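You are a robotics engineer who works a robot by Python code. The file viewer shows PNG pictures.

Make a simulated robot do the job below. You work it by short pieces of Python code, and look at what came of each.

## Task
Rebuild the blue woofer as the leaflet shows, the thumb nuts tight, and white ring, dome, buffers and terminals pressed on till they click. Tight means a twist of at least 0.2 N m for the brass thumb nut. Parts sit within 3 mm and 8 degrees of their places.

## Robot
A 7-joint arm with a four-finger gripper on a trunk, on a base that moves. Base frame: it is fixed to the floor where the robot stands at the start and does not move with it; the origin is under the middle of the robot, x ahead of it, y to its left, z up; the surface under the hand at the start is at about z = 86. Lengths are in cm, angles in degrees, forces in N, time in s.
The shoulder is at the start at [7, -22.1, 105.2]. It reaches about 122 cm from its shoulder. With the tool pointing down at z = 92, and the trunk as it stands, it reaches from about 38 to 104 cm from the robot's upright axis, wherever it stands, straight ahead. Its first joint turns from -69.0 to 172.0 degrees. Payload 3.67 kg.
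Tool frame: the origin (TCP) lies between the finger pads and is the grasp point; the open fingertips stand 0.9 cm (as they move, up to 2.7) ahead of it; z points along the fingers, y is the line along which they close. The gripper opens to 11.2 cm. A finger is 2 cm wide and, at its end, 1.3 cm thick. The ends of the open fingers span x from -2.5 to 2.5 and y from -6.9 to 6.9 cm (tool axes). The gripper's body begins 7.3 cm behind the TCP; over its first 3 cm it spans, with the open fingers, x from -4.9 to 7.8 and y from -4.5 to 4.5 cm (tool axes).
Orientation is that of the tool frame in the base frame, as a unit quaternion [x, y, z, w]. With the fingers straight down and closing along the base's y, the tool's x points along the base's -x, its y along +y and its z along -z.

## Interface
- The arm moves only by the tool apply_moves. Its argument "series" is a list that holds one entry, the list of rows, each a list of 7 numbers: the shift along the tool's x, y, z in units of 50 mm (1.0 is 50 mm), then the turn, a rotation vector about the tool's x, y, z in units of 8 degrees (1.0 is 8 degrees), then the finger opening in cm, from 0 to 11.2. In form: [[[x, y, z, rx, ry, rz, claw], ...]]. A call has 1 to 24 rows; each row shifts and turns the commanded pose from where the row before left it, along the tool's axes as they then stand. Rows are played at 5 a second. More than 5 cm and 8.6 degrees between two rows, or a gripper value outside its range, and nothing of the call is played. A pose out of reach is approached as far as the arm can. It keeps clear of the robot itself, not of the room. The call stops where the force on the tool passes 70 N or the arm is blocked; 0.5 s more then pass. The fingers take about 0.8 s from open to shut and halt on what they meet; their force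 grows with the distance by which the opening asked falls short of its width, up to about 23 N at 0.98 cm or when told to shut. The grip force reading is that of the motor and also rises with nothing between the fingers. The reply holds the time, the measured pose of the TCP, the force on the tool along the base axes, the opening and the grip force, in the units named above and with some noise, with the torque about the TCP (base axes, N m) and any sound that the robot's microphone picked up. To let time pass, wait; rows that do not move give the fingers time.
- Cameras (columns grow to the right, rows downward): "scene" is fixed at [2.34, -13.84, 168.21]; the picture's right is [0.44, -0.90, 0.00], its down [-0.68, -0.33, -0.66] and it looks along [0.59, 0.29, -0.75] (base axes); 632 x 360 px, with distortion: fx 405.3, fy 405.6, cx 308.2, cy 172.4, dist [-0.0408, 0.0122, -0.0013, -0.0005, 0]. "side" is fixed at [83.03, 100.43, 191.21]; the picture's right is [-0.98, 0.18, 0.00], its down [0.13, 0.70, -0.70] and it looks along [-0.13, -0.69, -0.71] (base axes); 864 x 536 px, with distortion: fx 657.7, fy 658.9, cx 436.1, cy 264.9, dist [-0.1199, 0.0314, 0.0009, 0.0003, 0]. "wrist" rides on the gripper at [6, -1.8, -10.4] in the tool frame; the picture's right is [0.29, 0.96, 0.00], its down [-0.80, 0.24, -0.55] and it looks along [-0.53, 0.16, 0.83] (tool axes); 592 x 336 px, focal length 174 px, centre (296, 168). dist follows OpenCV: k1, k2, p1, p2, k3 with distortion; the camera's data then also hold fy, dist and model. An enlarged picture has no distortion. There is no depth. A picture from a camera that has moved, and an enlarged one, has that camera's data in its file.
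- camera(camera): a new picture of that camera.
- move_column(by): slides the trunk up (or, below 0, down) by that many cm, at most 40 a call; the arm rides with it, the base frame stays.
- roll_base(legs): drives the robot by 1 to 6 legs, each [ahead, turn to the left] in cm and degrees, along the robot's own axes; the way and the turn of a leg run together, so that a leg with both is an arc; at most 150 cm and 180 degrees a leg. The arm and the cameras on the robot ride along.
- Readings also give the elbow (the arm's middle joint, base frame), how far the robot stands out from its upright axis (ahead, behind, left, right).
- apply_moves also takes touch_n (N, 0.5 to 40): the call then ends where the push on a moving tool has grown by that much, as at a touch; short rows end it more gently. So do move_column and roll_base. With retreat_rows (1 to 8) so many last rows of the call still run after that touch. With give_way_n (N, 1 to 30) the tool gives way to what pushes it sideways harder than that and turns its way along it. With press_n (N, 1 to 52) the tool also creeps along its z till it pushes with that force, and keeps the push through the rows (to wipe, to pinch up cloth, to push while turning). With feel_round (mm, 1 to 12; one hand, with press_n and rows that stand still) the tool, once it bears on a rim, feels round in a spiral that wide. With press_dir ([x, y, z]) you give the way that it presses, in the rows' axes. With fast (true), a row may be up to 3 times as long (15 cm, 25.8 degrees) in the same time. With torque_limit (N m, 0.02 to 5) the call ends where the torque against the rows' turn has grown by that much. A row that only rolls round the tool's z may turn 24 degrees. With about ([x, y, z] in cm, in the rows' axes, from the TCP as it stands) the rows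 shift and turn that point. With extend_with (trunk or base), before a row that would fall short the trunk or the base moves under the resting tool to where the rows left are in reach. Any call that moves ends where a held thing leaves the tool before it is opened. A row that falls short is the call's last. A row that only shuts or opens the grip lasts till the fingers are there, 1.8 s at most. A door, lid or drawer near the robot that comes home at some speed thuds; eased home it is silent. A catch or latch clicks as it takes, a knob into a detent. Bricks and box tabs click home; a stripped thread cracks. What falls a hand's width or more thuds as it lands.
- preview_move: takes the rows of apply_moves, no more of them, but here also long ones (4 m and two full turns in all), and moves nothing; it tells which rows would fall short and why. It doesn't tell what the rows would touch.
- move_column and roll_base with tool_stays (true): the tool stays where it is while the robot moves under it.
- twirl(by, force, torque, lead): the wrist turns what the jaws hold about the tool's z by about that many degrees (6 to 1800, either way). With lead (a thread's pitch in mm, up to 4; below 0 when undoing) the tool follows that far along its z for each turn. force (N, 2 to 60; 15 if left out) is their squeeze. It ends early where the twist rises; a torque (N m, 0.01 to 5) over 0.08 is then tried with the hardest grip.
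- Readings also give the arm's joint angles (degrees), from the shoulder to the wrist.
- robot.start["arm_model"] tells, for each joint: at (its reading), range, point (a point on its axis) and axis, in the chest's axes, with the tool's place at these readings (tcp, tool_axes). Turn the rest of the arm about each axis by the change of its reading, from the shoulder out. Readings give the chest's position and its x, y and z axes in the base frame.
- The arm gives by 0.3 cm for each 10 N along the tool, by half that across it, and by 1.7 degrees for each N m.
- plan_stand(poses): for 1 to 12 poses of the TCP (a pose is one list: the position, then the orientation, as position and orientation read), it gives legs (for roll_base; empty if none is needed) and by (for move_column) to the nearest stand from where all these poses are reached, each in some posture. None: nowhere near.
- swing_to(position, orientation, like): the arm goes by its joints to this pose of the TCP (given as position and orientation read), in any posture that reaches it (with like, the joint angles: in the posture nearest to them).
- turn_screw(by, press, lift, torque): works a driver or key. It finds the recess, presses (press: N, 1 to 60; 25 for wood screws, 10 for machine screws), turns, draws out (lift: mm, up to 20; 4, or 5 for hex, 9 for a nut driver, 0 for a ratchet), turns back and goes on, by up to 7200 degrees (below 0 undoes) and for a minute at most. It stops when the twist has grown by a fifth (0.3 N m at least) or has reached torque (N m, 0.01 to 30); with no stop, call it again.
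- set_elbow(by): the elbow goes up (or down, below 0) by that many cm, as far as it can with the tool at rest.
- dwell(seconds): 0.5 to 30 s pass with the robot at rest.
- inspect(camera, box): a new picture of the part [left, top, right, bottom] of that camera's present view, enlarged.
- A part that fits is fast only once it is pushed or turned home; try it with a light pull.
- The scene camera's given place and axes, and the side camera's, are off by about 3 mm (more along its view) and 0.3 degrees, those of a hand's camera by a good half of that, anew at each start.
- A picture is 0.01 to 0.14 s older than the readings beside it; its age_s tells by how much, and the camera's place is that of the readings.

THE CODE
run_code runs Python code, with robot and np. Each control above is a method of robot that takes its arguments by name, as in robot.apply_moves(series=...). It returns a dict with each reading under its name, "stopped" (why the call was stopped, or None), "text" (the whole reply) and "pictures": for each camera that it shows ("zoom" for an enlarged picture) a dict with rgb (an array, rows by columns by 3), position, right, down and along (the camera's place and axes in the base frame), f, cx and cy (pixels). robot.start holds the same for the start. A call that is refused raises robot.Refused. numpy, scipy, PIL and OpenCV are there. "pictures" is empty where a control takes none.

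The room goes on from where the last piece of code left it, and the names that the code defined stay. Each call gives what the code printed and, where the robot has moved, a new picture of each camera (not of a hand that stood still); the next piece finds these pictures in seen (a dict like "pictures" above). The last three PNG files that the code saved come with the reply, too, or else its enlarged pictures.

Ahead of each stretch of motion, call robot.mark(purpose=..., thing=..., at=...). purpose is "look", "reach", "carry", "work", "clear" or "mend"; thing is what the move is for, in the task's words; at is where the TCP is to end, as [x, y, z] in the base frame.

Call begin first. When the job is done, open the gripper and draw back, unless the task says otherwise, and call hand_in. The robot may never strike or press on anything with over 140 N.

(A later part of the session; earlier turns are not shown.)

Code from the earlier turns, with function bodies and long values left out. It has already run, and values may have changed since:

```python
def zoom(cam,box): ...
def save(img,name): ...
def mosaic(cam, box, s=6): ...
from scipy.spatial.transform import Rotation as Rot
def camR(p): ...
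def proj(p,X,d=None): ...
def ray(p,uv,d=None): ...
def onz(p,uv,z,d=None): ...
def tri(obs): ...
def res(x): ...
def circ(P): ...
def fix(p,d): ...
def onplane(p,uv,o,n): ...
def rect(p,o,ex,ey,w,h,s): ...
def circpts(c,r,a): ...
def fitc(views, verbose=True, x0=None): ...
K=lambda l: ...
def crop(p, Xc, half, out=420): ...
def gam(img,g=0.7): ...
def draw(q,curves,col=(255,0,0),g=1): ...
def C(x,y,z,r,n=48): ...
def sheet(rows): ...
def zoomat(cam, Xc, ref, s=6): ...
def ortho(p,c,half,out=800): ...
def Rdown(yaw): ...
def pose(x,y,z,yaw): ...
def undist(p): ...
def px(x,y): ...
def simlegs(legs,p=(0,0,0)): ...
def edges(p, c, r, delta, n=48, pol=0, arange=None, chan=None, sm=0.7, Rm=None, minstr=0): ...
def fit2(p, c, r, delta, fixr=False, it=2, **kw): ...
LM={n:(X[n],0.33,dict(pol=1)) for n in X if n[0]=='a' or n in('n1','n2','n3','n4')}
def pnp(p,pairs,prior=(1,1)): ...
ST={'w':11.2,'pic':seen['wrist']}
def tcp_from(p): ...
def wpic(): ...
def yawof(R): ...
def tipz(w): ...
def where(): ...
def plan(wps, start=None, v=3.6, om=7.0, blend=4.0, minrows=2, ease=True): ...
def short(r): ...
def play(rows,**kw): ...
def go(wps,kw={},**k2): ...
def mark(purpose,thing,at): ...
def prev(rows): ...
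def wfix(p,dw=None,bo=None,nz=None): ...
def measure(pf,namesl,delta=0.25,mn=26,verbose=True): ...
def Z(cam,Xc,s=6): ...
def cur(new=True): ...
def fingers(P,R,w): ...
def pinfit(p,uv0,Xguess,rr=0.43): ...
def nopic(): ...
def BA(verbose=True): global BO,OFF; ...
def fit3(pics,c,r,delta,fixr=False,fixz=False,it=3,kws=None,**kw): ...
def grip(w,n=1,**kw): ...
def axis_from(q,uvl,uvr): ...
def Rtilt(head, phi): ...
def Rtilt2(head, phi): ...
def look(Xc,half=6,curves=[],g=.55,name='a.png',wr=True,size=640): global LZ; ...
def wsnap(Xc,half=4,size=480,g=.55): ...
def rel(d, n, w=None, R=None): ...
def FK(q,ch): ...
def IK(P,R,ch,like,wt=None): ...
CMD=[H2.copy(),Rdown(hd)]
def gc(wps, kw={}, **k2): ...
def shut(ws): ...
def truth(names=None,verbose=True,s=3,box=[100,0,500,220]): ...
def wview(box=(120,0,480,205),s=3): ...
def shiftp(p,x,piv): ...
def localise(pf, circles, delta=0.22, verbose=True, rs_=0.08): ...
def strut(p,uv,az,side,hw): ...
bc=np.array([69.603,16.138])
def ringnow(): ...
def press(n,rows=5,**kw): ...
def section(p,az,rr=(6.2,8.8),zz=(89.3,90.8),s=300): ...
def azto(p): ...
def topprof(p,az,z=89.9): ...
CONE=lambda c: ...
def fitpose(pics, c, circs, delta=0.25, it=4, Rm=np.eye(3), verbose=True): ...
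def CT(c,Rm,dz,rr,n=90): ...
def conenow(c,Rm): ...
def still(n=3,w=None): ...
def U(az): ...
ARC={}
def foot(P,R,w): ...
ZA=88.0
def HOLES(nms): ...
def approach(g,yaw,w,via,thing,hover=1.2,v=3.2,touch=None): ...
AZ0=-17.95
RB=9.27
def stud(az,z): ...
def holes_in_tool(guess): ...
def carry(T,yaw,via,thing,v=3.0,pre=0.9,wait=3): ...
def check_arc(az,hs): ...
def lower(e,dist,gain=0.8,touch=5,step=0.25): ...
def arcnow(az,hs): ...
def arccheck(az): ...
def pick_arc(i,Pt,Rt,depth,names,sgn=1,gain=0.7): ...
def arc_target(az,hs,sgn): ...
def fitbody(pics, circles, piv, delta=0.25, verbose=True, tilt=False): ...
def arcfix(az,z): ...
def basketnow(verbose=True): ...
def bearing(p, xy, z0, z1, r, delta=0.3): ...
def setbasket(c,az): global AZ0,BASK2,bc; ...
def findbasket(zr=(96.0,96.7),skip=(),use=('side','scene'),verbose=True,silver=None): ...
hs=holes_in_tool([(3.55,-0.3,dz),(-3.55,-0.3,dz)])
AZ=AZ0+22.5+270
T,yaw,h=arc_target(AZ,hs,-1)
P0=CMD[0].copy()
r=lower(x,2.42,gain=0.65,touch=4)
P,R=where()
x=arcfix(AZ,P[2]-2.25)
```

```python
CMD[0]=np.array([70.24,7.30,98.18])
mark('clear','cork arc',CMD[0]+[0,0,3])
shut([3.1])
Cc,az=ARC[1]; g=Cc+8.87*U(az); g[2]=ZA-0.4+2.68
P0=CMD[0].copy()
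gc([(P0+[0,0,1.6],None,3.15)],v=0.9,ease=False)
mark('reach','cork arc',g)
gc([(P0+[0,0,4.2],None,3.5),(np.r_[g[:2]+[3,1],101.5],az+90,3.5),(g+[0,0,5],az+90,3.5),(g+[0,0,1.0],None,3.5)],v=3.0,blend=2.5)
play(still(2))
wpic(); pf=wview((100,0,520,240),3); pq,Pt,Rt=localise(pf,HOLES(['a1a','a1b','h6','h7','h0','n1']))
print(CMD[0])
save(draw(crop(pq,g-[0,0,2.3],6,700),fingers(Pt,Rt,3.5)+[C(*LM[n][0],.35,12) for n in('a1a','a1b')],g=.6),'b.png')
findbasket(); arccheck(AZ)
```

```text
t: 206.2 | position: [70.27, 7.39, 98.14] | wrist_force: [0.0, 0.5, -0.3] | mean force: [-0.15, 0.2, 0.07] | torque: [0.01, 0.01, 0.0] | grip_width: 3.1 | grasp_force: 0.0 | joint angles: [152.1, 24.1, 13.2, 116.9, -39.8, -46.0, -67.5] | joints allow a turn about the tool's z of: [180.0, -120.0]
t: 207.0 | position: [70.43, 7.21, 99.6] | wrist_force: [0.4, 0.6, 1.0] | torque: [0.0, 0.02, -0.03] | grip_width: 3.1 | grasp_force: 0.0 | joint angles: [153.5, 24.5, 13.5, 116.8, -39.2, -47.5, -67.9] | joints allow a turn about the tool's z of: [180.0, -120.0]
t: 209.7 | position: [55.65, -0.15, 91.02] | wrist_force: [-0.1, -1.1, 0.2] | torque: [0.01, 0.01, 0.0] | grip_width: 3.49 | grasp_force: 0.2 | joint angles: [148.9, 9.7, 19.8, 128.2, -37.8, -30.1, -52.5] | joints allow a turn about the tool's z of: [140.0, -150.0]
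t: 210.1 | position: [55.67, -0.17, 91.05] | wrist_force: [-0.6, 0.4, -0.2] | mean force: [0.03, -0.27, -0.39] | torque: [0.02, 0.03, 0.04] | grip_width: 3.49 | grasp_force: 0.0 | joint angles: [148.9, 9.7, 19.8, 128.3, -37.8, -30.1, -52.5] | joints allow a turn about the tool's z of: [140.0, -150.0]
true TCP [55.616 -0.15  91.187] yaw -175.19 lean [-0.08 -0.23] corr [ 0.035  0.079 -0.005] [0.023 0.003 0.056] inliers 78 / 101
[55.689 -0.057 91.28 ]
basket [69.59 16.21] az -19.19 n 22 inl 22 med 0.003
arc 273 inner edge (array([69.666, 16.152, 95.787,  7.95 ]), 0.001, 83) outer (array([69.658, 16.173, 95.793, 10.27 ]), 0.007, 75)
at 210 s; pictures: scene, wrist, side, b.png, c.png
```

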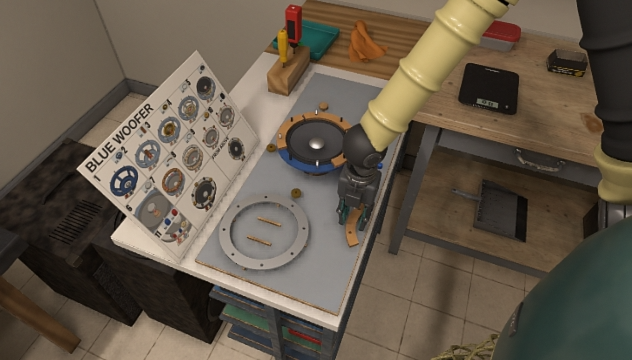

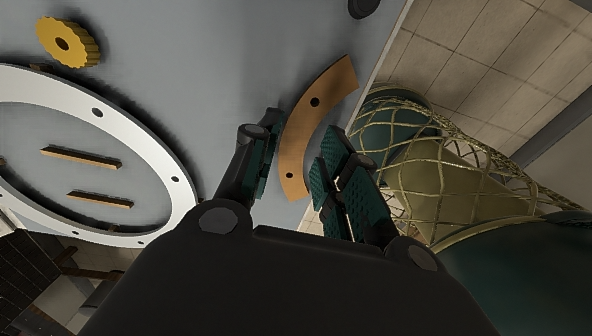

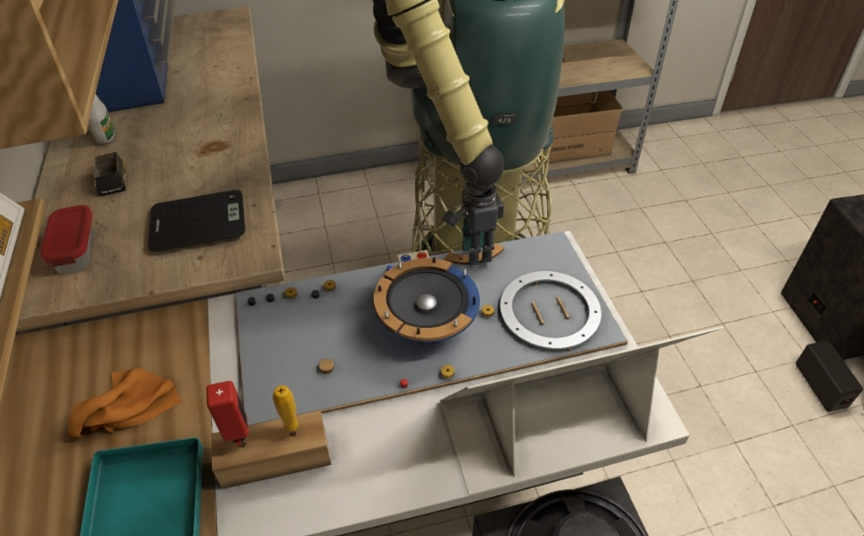

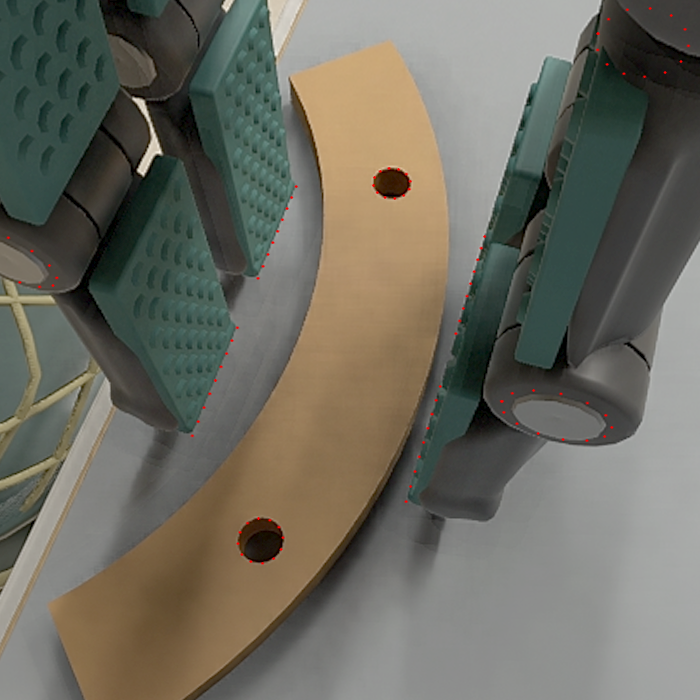

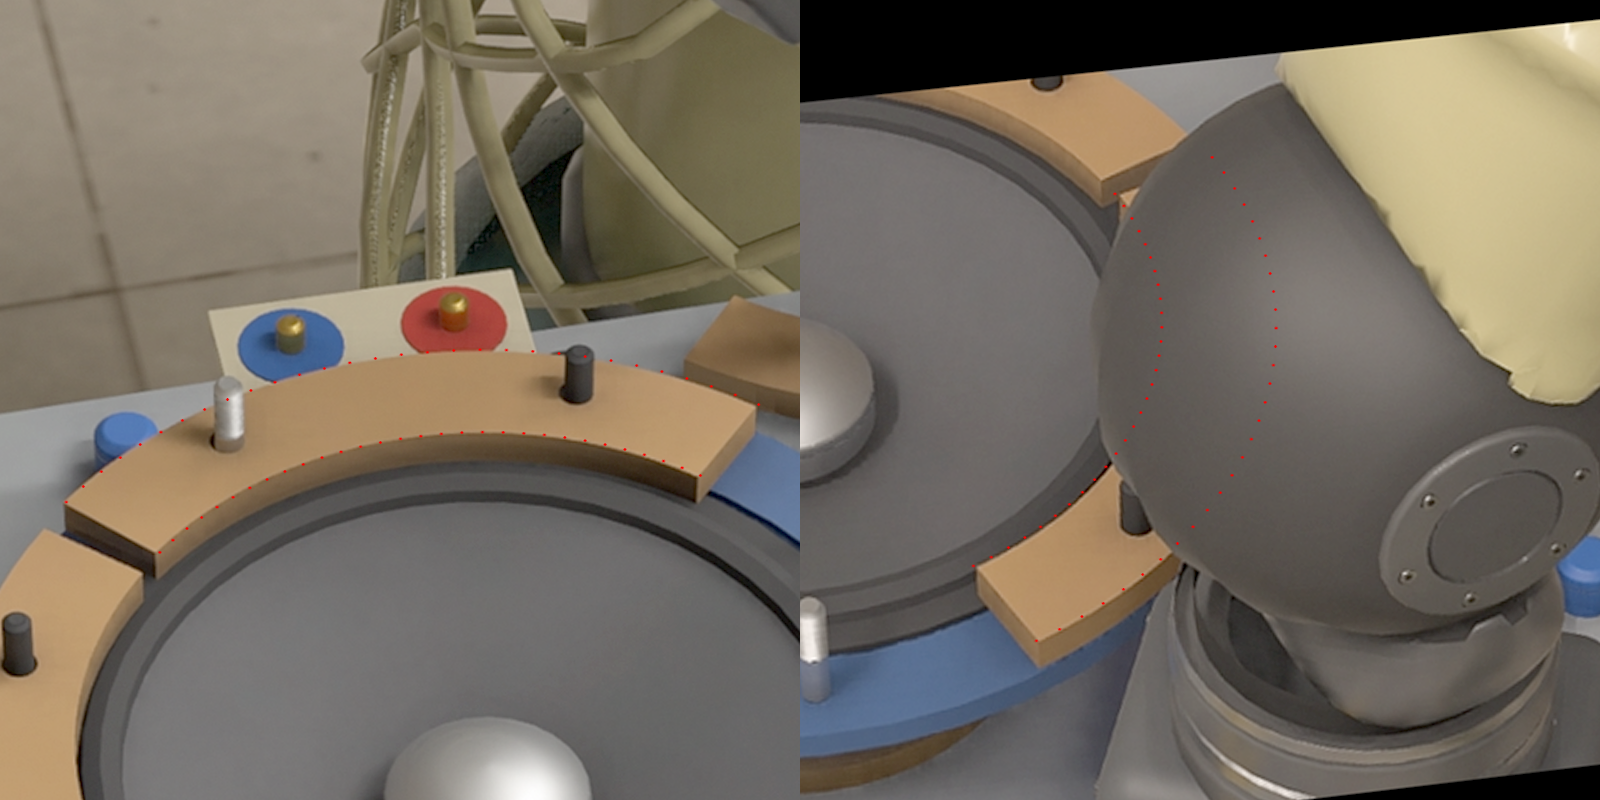

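```python
hs=pick_arc(1,Pt,Rt,0.38,['h6','h7','h0','n1','h1','h5'],sgn=1,gain=0.5)
AZ=AZ0+22.5+180
print(arc_target(AZ,hs,1))
```

```text
t: 211.5 | position: [55.77, -0.14, 90.36] | wrist_force: [-0.4, -0.3, 1.1] | torque: [0.0, -0.01, -0.02] | grip_width: 3.49 | grasp_force: 0.1 | joint angles: [148.2, 9.3, 19.4, 128.2, -38.2, -29.2, -52.4] | joints allow a turn about the tool's z of: [140.0, -150.0]
t: 212.8 | position: [55.75, -0.11, 90.35] | wrist_force: [0.4, -0.2, -0.8] | mean force: [0.0, -0.07, 0.2] | torque: [-0.03, -0.02, 0.02] | grip_width: 2.68 | grasp_force: 21.8 | joint angles: [148.3, 8.8, 19.2, 128.3, -38.1, -28.9, -51.8] | joints allow a turn about the tool's z of: [140.0, -150.0]
true TCP [55.677 -0.051 90.34 ] yaw -175.62 lean [ 0.16 -0.07] corr [0.062 0.055 0.08 ] [-0.021  0.08  -0.025] inliers 50 / 72
depth 0.337143050470897
hole (array([3.466, 0.265, 2.34 ]), 50) free z [3.486 0.248 2.248]
hole (array([-3.63 ,  0.336,  2.34 ]), 50) free z [-3.629  0.336  2.339]
(array([ 60.736,  15.783, 100.81 ]), np.float64(272.7283815202873), array([-0.082,  0.3  ,  2.34 ]))
at 213 s; pictures: scene, wrist, side, b.png
```

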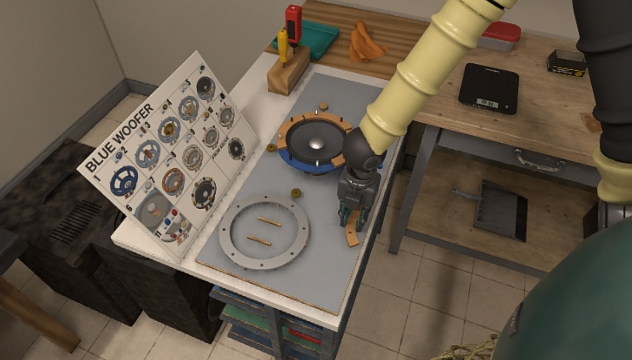

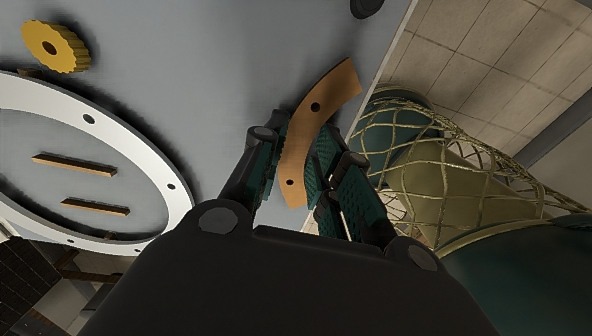

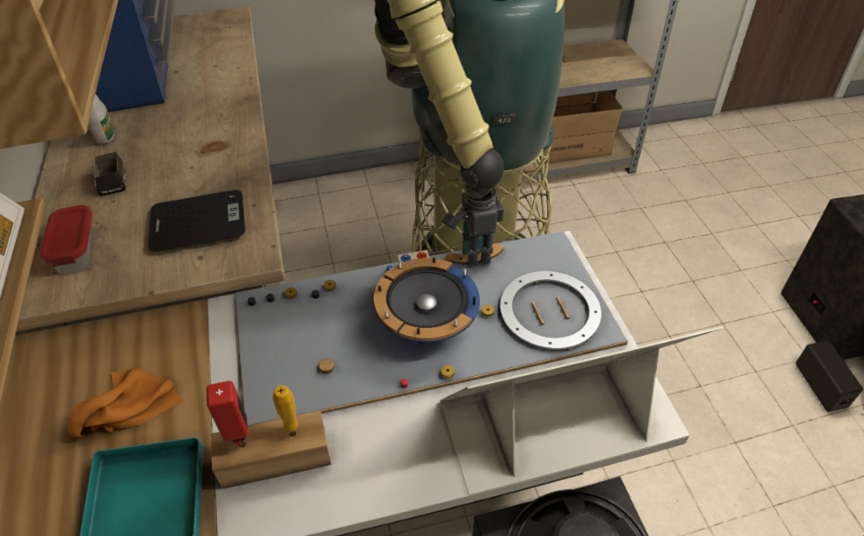

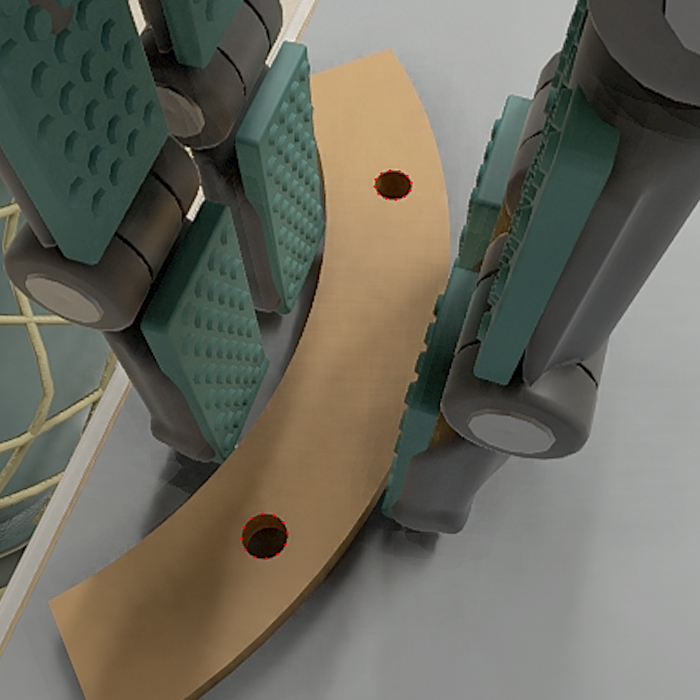

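```python
T,yaw,h=arc_target(AZ,hs,1)
P0=CMD[0].copy()
r=carry(T,yaw,[(P0+[0,0,2.5],None,None),(np.r_[P0[:2]+[0.5,2.5],101.5],232,None),(np.r_[T[:2]-[0.6,2.0],102.8],yaw-4,None)],'cork arc')
where()
x=arcfix(AZ,98.47)
```

```text
t: 216.5 | position: [60.83, 15.83, 101.61] | wrist_force: [-0.1, -0.3, 0.3] | torque: [0.0, 0.01, 0.0] | grip_width: 2.68 | grasp_force: 21.7 | joint angles: [137.2, 29.8, 39.5, 104.5, -52.7, -63.6, -139.8] | joints allow a turn about the tool's z of: [240.0, -40.0]
t: 218.0 | position: [60.67, 15.9, 100.73] | wrist_force: [-0.2, -0.4, 0.2] | mean force: [0.21, 0.25, 0.07] | torque: [-0.02, -0.04, -0.01] | grip_width: 2.68 | grasp_force: 21.5 | joint angles: [136.8, 29.8, 39.1, 105.0, -53.1, -62.8, -139.4] | joints allow a turn about the tool's z of: [240.0, -40.0]
TCP(map) [ 60.684  15.637 100.841] yaw -87.43 lean [-0.18 -0.03]
body shift [-0.012 -0.019 -0.003] turn [-0.094  0.216 -0.123] inliers 236 / 284
at 218 s; pictures: scene, wrist, side, a.png
```

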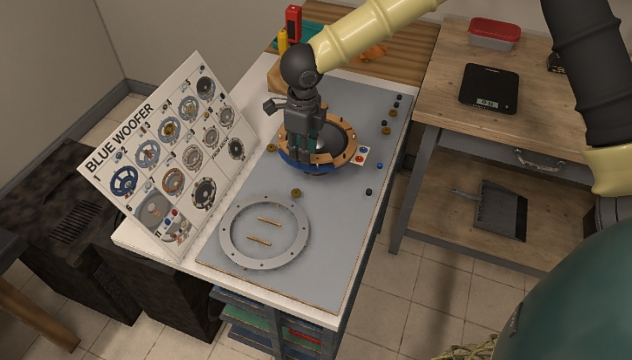

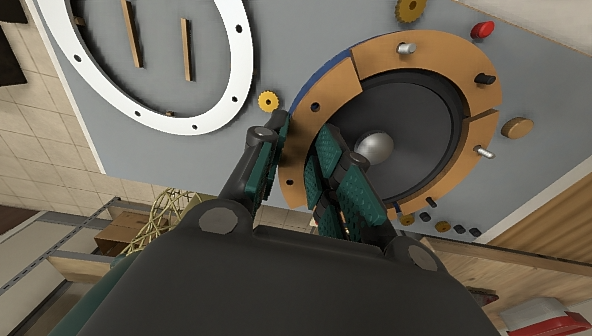

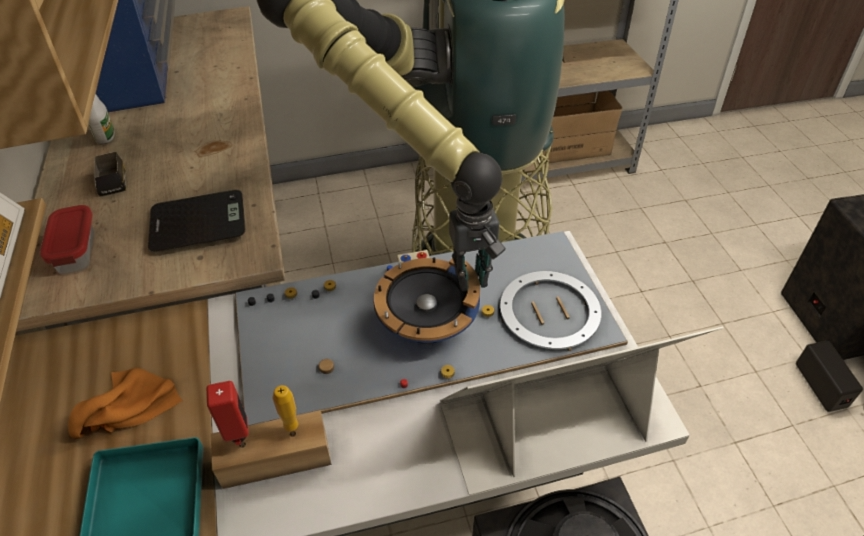

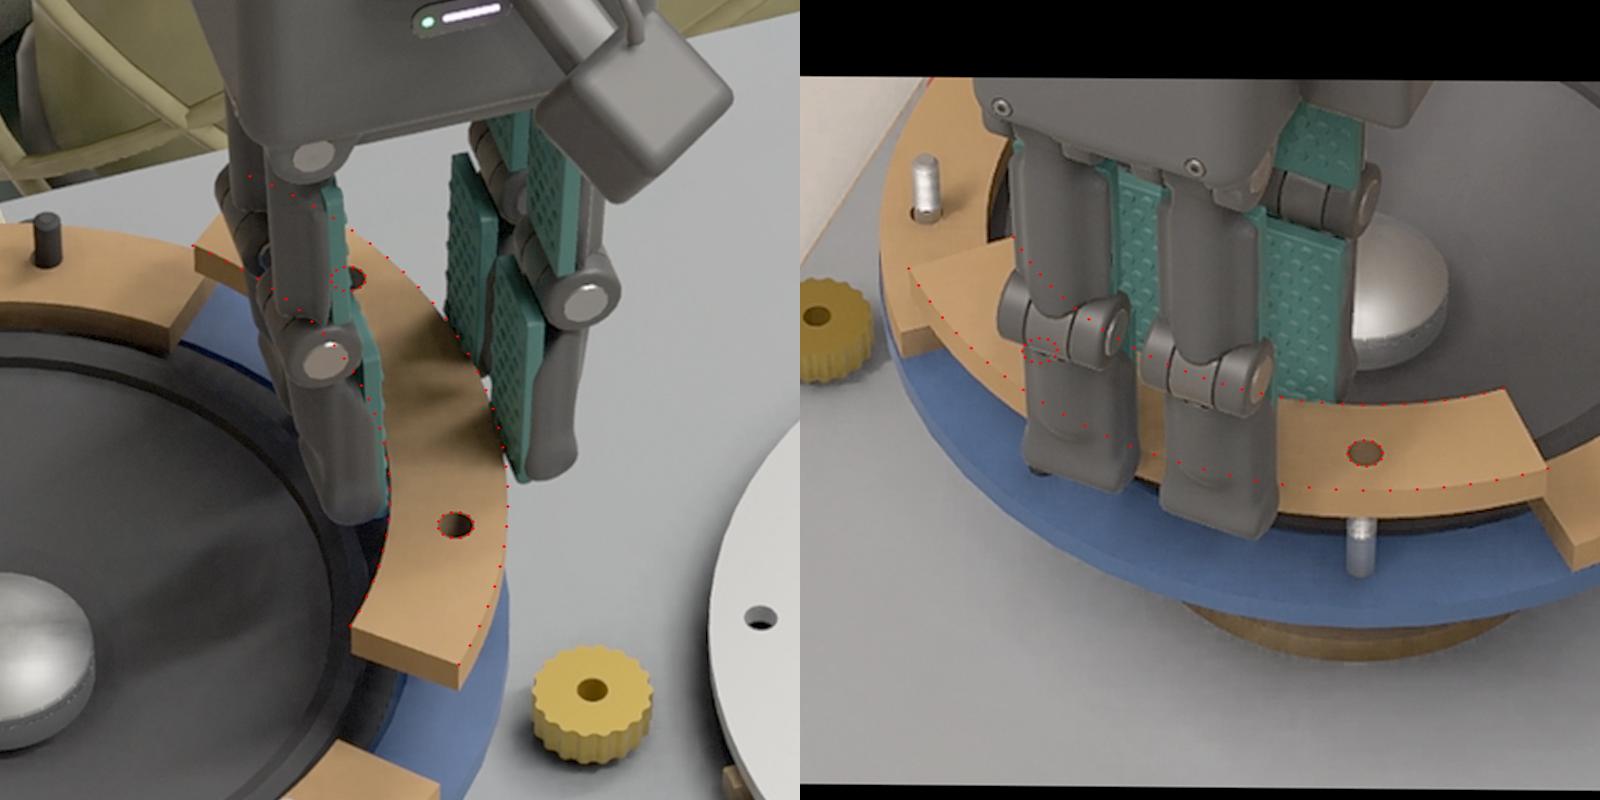

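```python
mark('carry','cork arc',T-[0,0,2.6])
r=lower(x,2.6,gain=0.5,touch=4)
P,R=where()
x=arcfix(AZ,P[2]-2.33)
```

```text
t: 220.8 | position: [60.86, 15.88, 98.22] | wrist_force: [-0.2, -0.3, -0.2] | torque: [-0.01, 0.0, 0.01] | grip_width: 2.68 | grasp_force: 22.3 | joint angles: [135.4, 29.4, 38.1, 105.6, -54.3, -60.5, -138.7] | joints allow a turn about the tool's z of: [240.0, -40.0]
TCP(map) [60.596 15.776 98.199] yaw -87.47 lean [-0.2   0.08]
body shift [ 0.002 -0.028  0.068] turn [ 0.074  0.125 -0.13 ] inliers 202 / 265
at 221 s; pictures: scene, wrist, side, a.png
```

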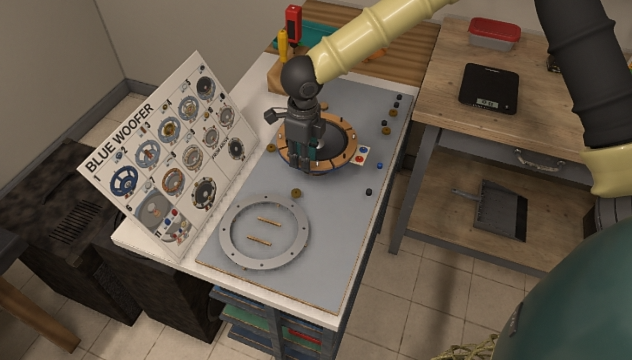

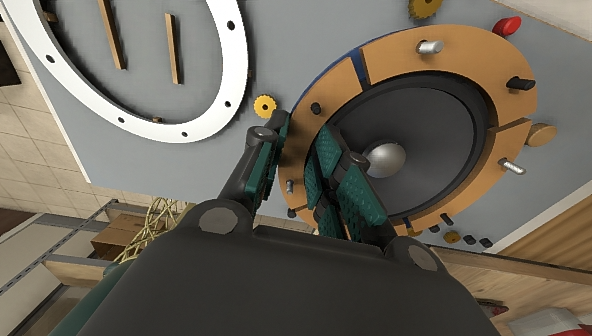

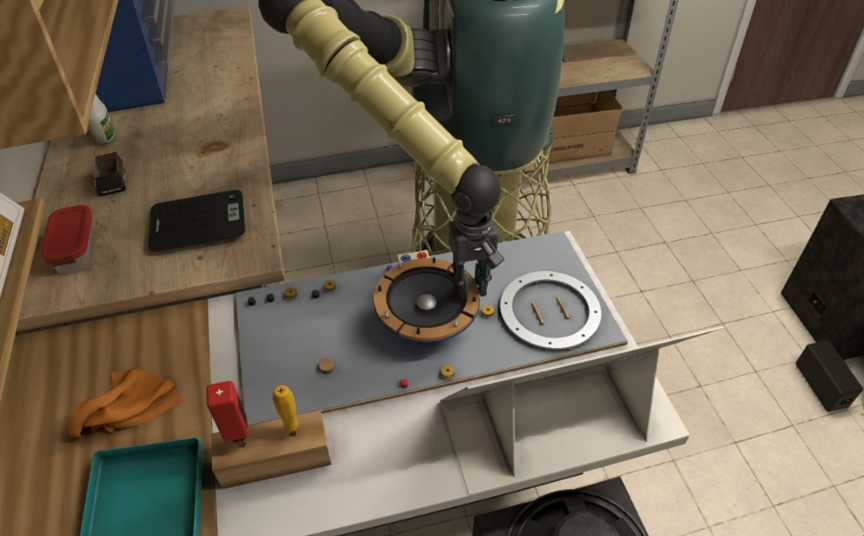

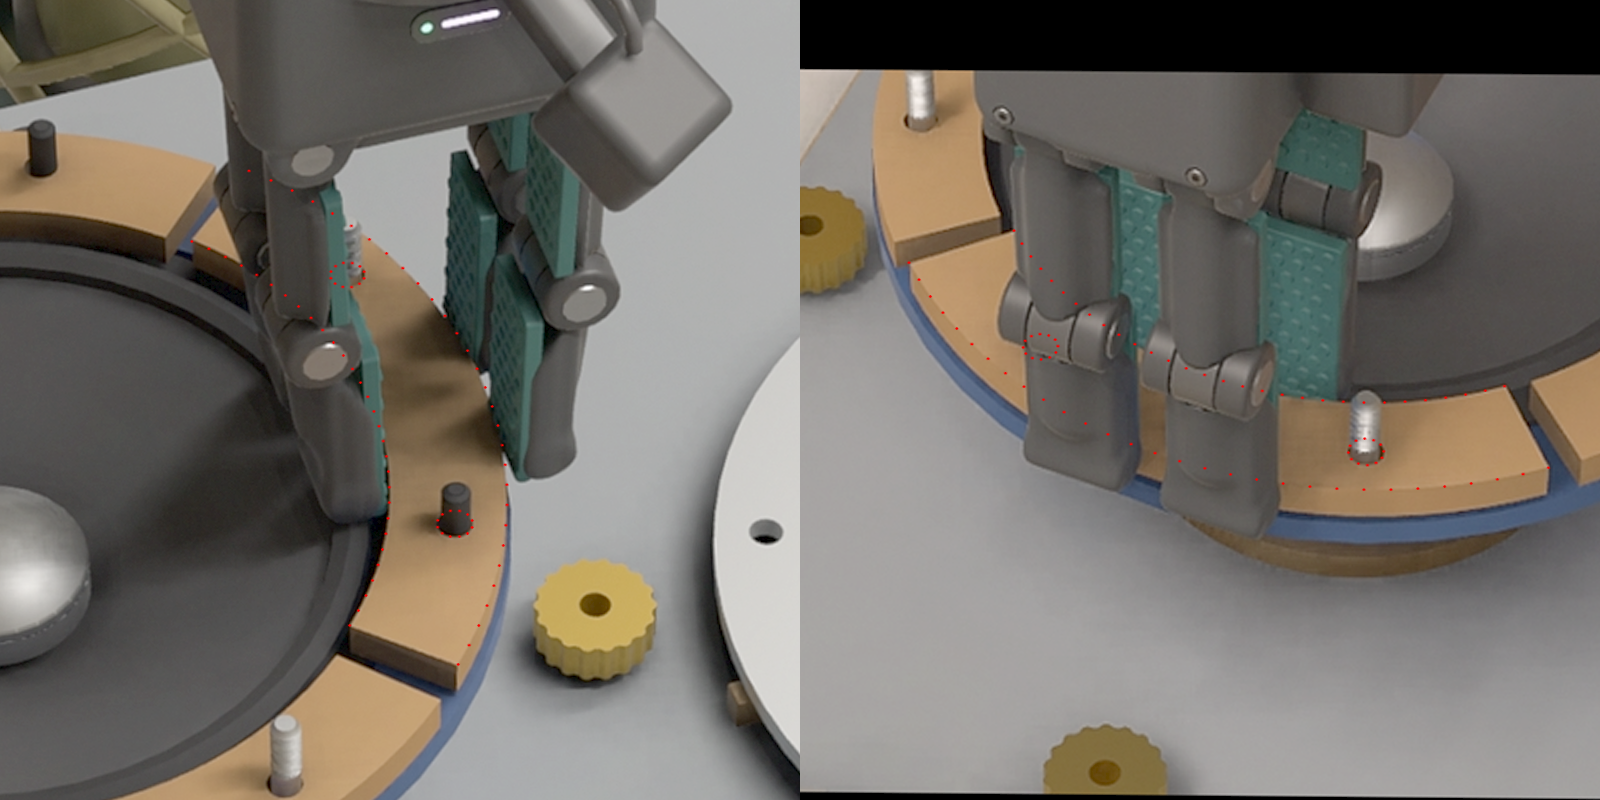

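```python
CMD[0]=np.array([60.74,15.77,98.24])
mark('clear','cork arc',CMD[0]+[0,0,3])
shut([3.15])
rcv=np.array([43.982,17.606,88.5]); RAZ=-40.5
g=rcv+8.96*U(RAZ); g[2]=88.5-0.6+2.68
P0=CMD[0].copy()
gc([(P0+[0,0,1.6],None,3.2)],v=0.9,ease=False)
mark('reach','steel ring',g)
gc([(P0+[0,0,3.8],None,3.6),(np.r_[g[:2]+[1.5,0.6],101.0],RAZ+270+8,3.8),(g+[0,0,5],RAZ+270,3.8),(g+[0,0,1.1],None,3.8)],v=3.0,blend=2.5)
play(still(2))
wpic(); pf=wview((60,0,520,240),3); pq,Pt,Rt=localise(pf,HOLES(['h%d'%i for i in range(8)]+['n1']))
print(CMD[0])
save(draw(crop(pq,g-[0,0,2.3],6,700),fingers(Pt,Rt,3.8)+[C(*LM[n][0],.35,12) for n in('h0','h7')],g=.6),'b.png')
findbasket(); 
for k in range(4): arccheck(AZ0+22.5+90*k)
look(np.r_[bc,95.5],13,[C(*bc,95.78,7.95,80),C(*bc,95.78,10.27,80)],name='c.png',wr=False,size=800)
```

```text
t: 221.4 | position: [60.77, 15.75, 98.19] | wrist_force: [-0.3, 0.0, 0.2] | mean force: [0.02, 0.09, -0.05] | torque: [0.0, -0.01, -0.01] | grip_width: 3.09 | grasp_force: 0.0 | joint angles: [135.5, 29.4, 38.1, 105.6, -54.3, -60.6, -138.8] | joints allow a turn about the tool's z of: [240.0, -40.0]
t: 222.2 | position: [60.83, 16.02, 99.85] | wrist_force: [-0.6, 0.0, 0.8] | torque: [-0.02, 0.02, 0.0] | grip_width: 3.12 | grasp_force: 0.0 | joint angles: [136.1, 29.9, 39.0, 105.0, -53.8, -62.2, -139.2] | joints allow a turn about the tool's z of: [240.0, -40.0]
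t: 224.9 | position: [50.78, 11.9, 91.75] | wrist_force: [-0.2, 0.0, -0.7] | torque: [0.01, -0.01, 0.0] | grip_width: 3.77 | grasp_force: 0.0 | joint angles: [136.5, 14.3, 32.0, 110.8, -46.9, -45.0, -90.5] | joints allow a turn about the tool's z of: [160.0, -90.0]
t: 225.4 | position: [50.8, 11.93, 91.79] | wrist_force: [-0.1, 0.3, -0.1] | mean force: [0.26, -0.03, 0.02] | torque: [-0.03, -0.02, -0.02] | grip_width: 3.77 | grasp_force: 0.1 | joint angles: [136.6, 14.3, 32.0, 110.8, -46.9, -45.0, -90.6] | joints allow a turn about the tool's z of: [160.0, -90.0]
true TCP [50.842 11.928 91.783] yaw -130.57 lean [-0.01  0.26] corr [ 0.218 -0.083  0.035] [ 0.073 -0.058  0.002] inliers 87 / 129
[50.795 11.787 91.68 ]
basket [69.592 16.209] az -19.19 n 25 inl 25 med 0.004
arc 3 inner edge (array([69.585, 16.312, 95.899,  7.95 ]), 0.004, 67) outer (array([69.567, 16.268, 95.838, 10.27 ]), 0.007, 86)
arc 93 inner edge (array([69.666, 16.317, 95.795,  7.95 ]), 0.003, 79) outer (array([69.673, 16.359, 95.864, 10.27 ]), 0.003, 71)
arc 183 inner edge (array([69.567, 16.127, 95.78 ,  7.95 ]), 0.001, 84) outer (array([69.58 , 16.141, 95.781, 10.27 ]), 0.003, 69)
arc 273 inner edge (array([69.666, 16.151, 95.785,  7.95 ]), 0.001, 121) outer (array([69.669, 16.169, 95.787, 10.27 ]), 0.003, 113)
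at 225 s; pictures: scene, wrist, side, b.png, c.png
```

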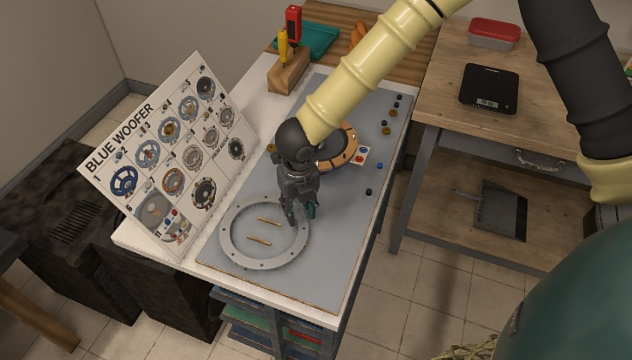

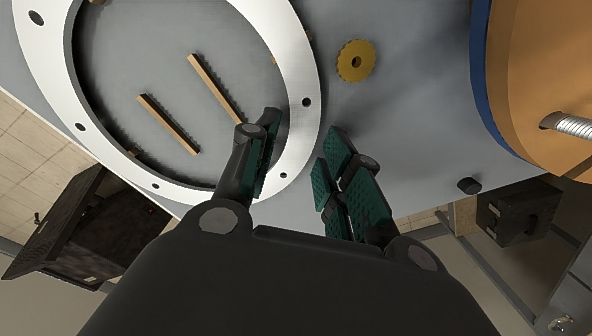

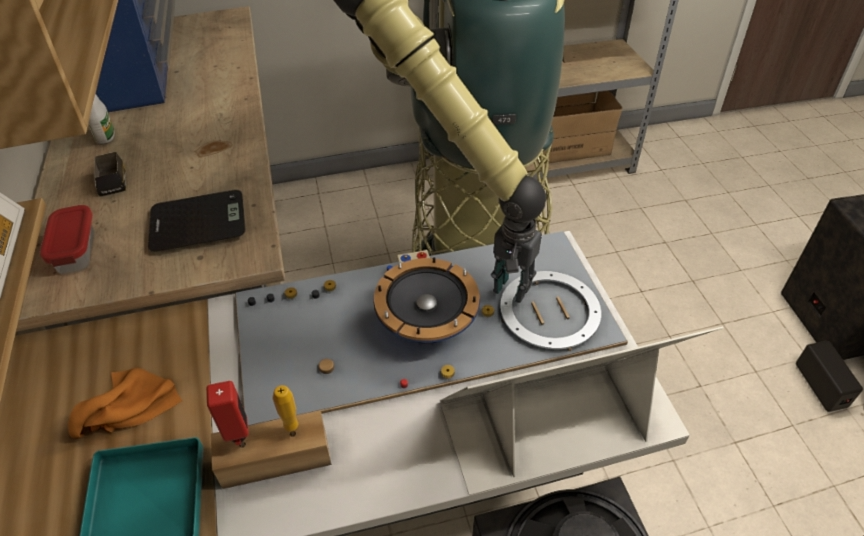

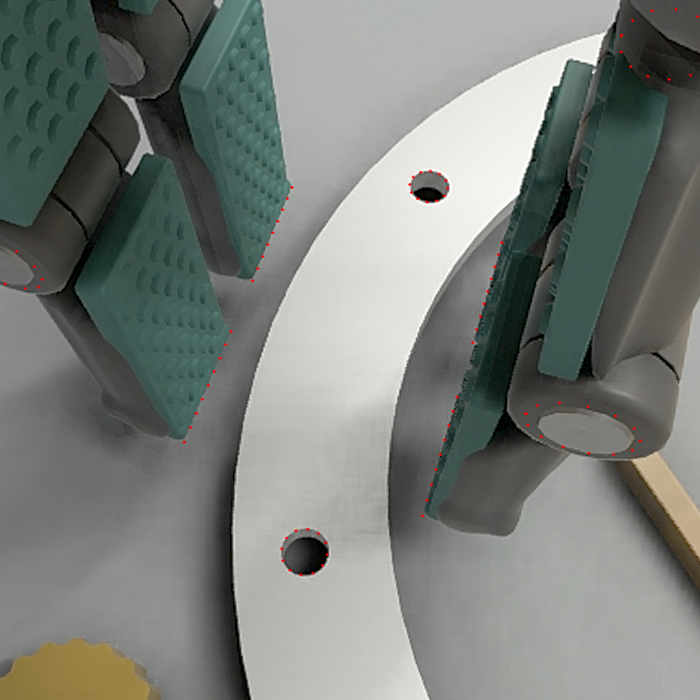

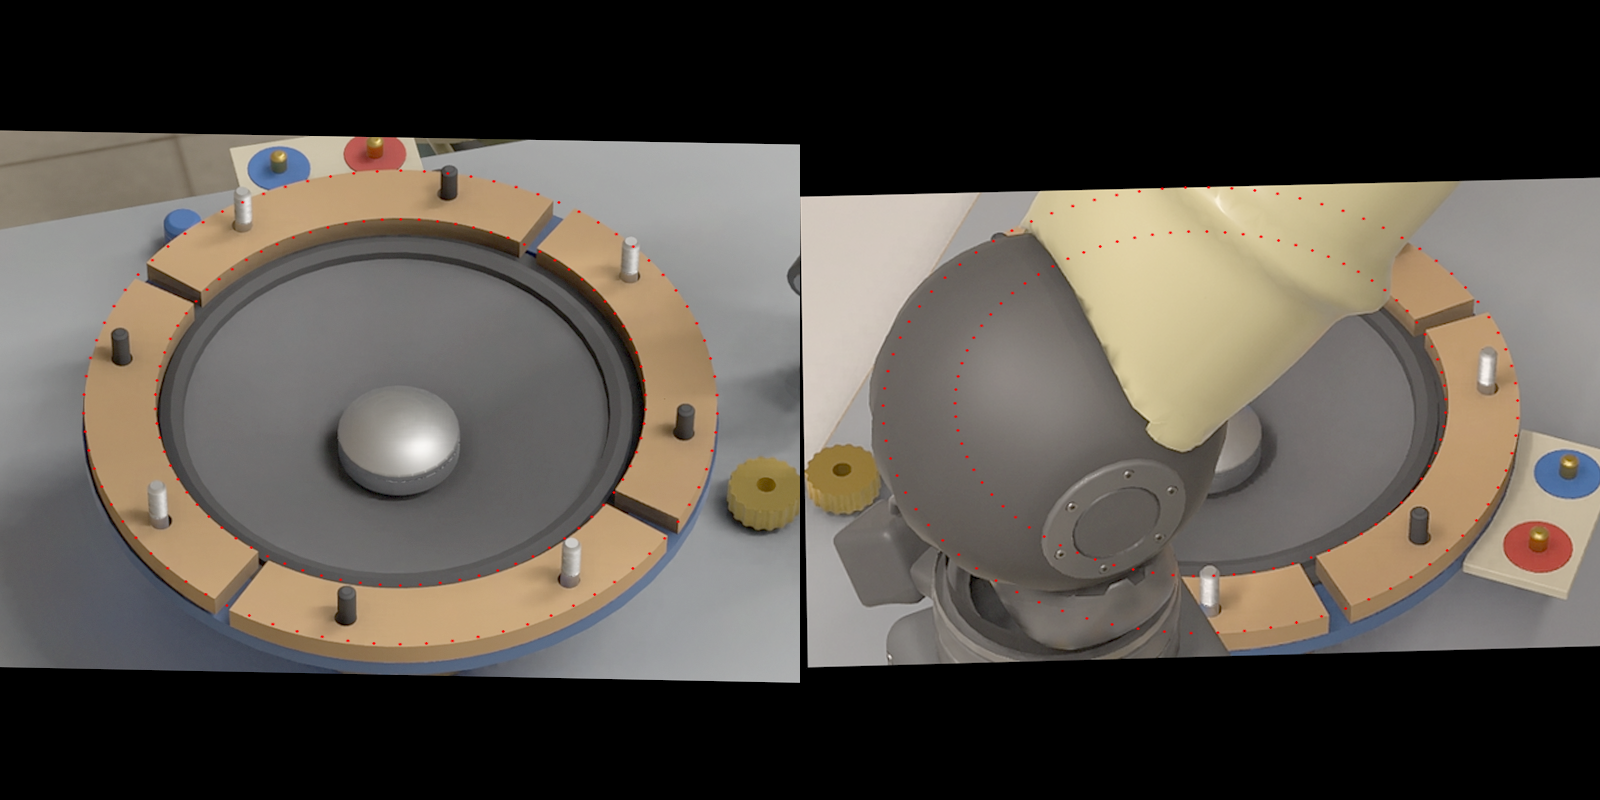

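```python
CMD[0]=CMD[0]+0.5*(Pt-CMD[0]); CMD[0][2]=Pt[2]*0.8+0.2*CMD[0][2]
gc([(g,RAZ+270,ST['w'])],v=0.22,minrows=2,ease=False)
r=shut([3.3,2.9,2.5,2.1,1.5,0.0])
r=robot.dwell(seconds=0.5); short(r)
def ringfit(c,az,tilt=True,Rm0=None,name='a.png',cams=('side','scene'),delta=0.3):
    c=np.array(c,float); pics=[Z(cn,c+d) for cn in cams for d in([0,5,0],[0,-5,0])]
    circles=[(c,7.95,{}),(c,10.38,{})]+[(c+RB*U(az+45*k),0.35,dict(pol=1)) for k in range(8)]
    x=fitbody(pics,circles,c,tilt=tilt,delta=delta); Rm=Rot.from_rotvec(x[3:]).as_matrix()
    cv=[C(*c,7.95,70),C(*c,10.38,90)]+[C(*(c+RB*U(az+45*k)),.35,12) for k in range(8)]
    save(np.hstack([draw(crop(Z(cn,c,5),c,13,800),[(k_-c)@Rm.T+c+x[:3] for k_ in cv],g=.7) for cn in cams]),name); return x
x=ringfit(rcv,-18)
P,R=where()
```

```text
t: 226.9 | position: [50.89, 11.88, 90.44] | wrist_force: [0.6, 0.2, -0.3] | torque: [-0.01, 0.02, 0.02] | grip_width: 3.77 | grasp_force: 0.0 | joint angles: [135.9, 13.8, 31.4, 111.1, -47.5, -43.7, -90.0] | joints allow a turn about the tool's z of: [160.0, -100.0]
t: 228.9 | position: [50.89, 11.91, 90.4] | wrist_force: [0.1, -0.5, 1.4] | mean force: [-0.64, -0.13, 0.44] | torque: [-0.13, 0.06, -0.01] | grip_width: 2.75 | grasp_force: 22.1 | joint angles: [135.8, 13.9, 31.4, 111.1, -47.5, -43.6, -90.2] | joints allow a turn about the tool's z of: [160.0, -100.0]
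t: 229.4 | position: [50.9, 11.91, 90.4] | wrist_force: [-0.9, 0.1, 0.6] | mean force: [-0.14, -0.12, 0.74] | torque: [0.1, -0.05, 0.11] | grip_width: 2.75 | grasp_force: 22.4 | joint angles: [135.8, 13.9, 31.4, 111.1, -47.5, -43.7, -90.1]
body shift [ 0.109 -0.056  0.006] turn [-0.01   0.044  0.083] inliers 949 / 988
TCP(map) [50.828 11.783 90.537] yaw -130.45 lean [-0.11  0.12]
at 229 s; pictures: scene, wrist, side, a.png
```

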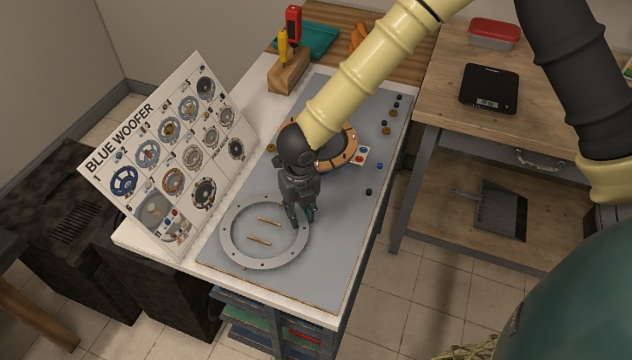

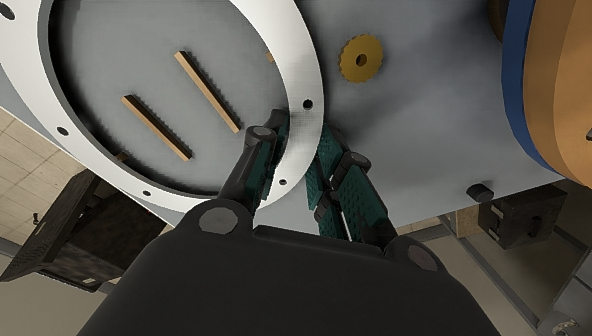

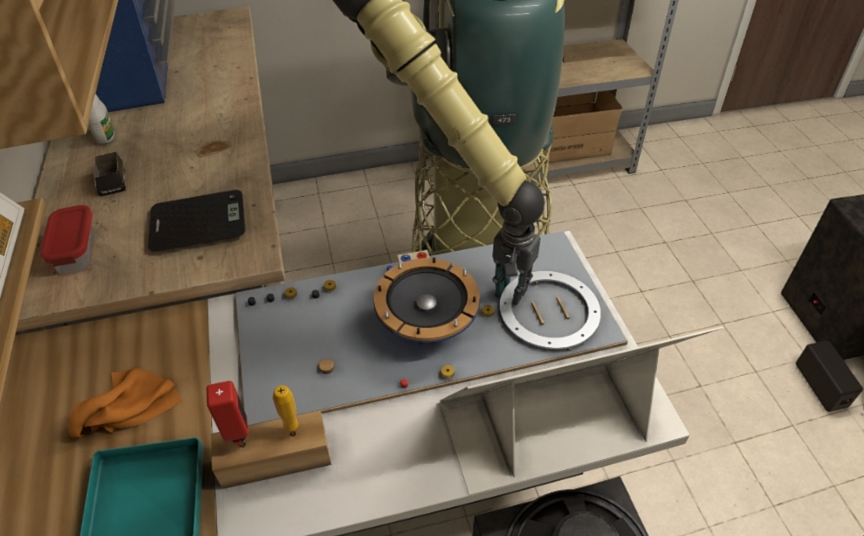

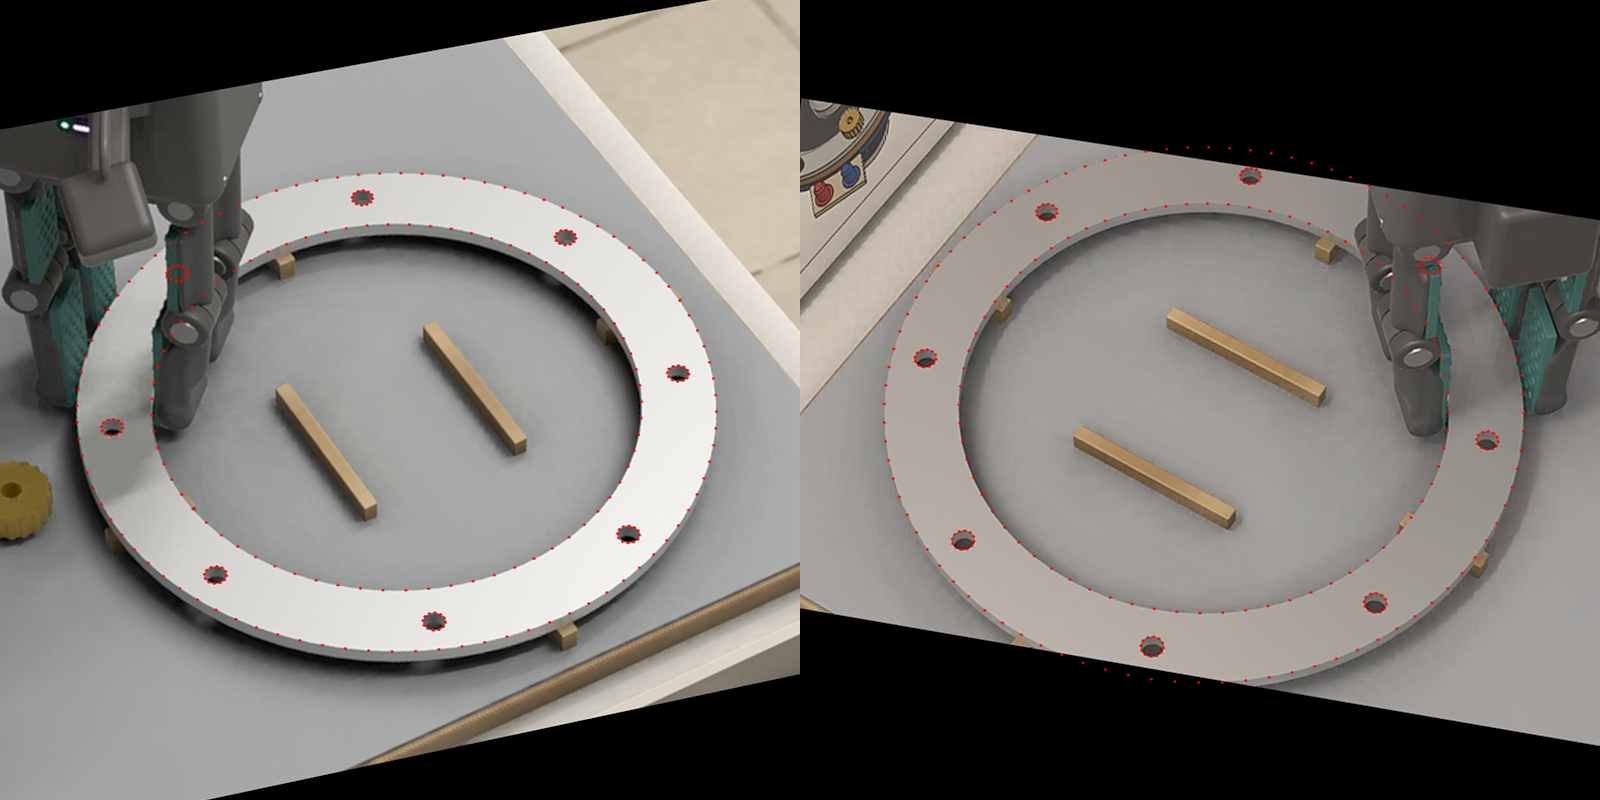

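```python
rc1=rcv+x[:3]; raz1=-18+np.degrees(x[5]); G1=CMD[0].copy()
Tguess=np.r_[bc,98.1]+(G1-rc1)
mark('carry','steel ring',Tguess)
gc([(G1+[0,0,1.6],None,None)],v=0.35,ease=True)
r=play(still(3))
x=ringfit(rc1+[0,0,1.5],raz1,delta=0.4); where()
```

```text
t: 231.5 | position: [50.82, 11.88, 91.92] | wrist_force: [-0.1, -0.2, -2.1] | torque: [-0.1, -0.12, 0.01] | grip_width: 2.75 | grasp_force: 22.1 | joint angles: [136.9, 14.2, 32.0, 110.9, -46.7, -45.3, -90.7] | joints allow a turn about the tool's z of: [160.0, -100.0]
t: 232.3 | position: [50.86, 11.9, 91.94] | wrist_force: [-0.1, 0.3, -2.4] | mean force: [-0.08, -0.26, -2.18] | torque: [-0.09, -0.08, -0.01] | grip_width: 2.75 | grasp_force: 22.5 | joint angles: [136.9, 14.3, 32.0, 110.9, -46.6, -45.3, -90.7] | joints allow a turn about the tool's z of: [160.0, -100.0]
body shift [0.001 0.039 0.039] turn [-0.115 -0.255  0.013] inliers 933 / 971
TCP(map) [50.746 11.691 92.014] yaw -130.51 lean [0.14 0.04]
at 232 s; pictures: scene, wrist, side, a.png
```

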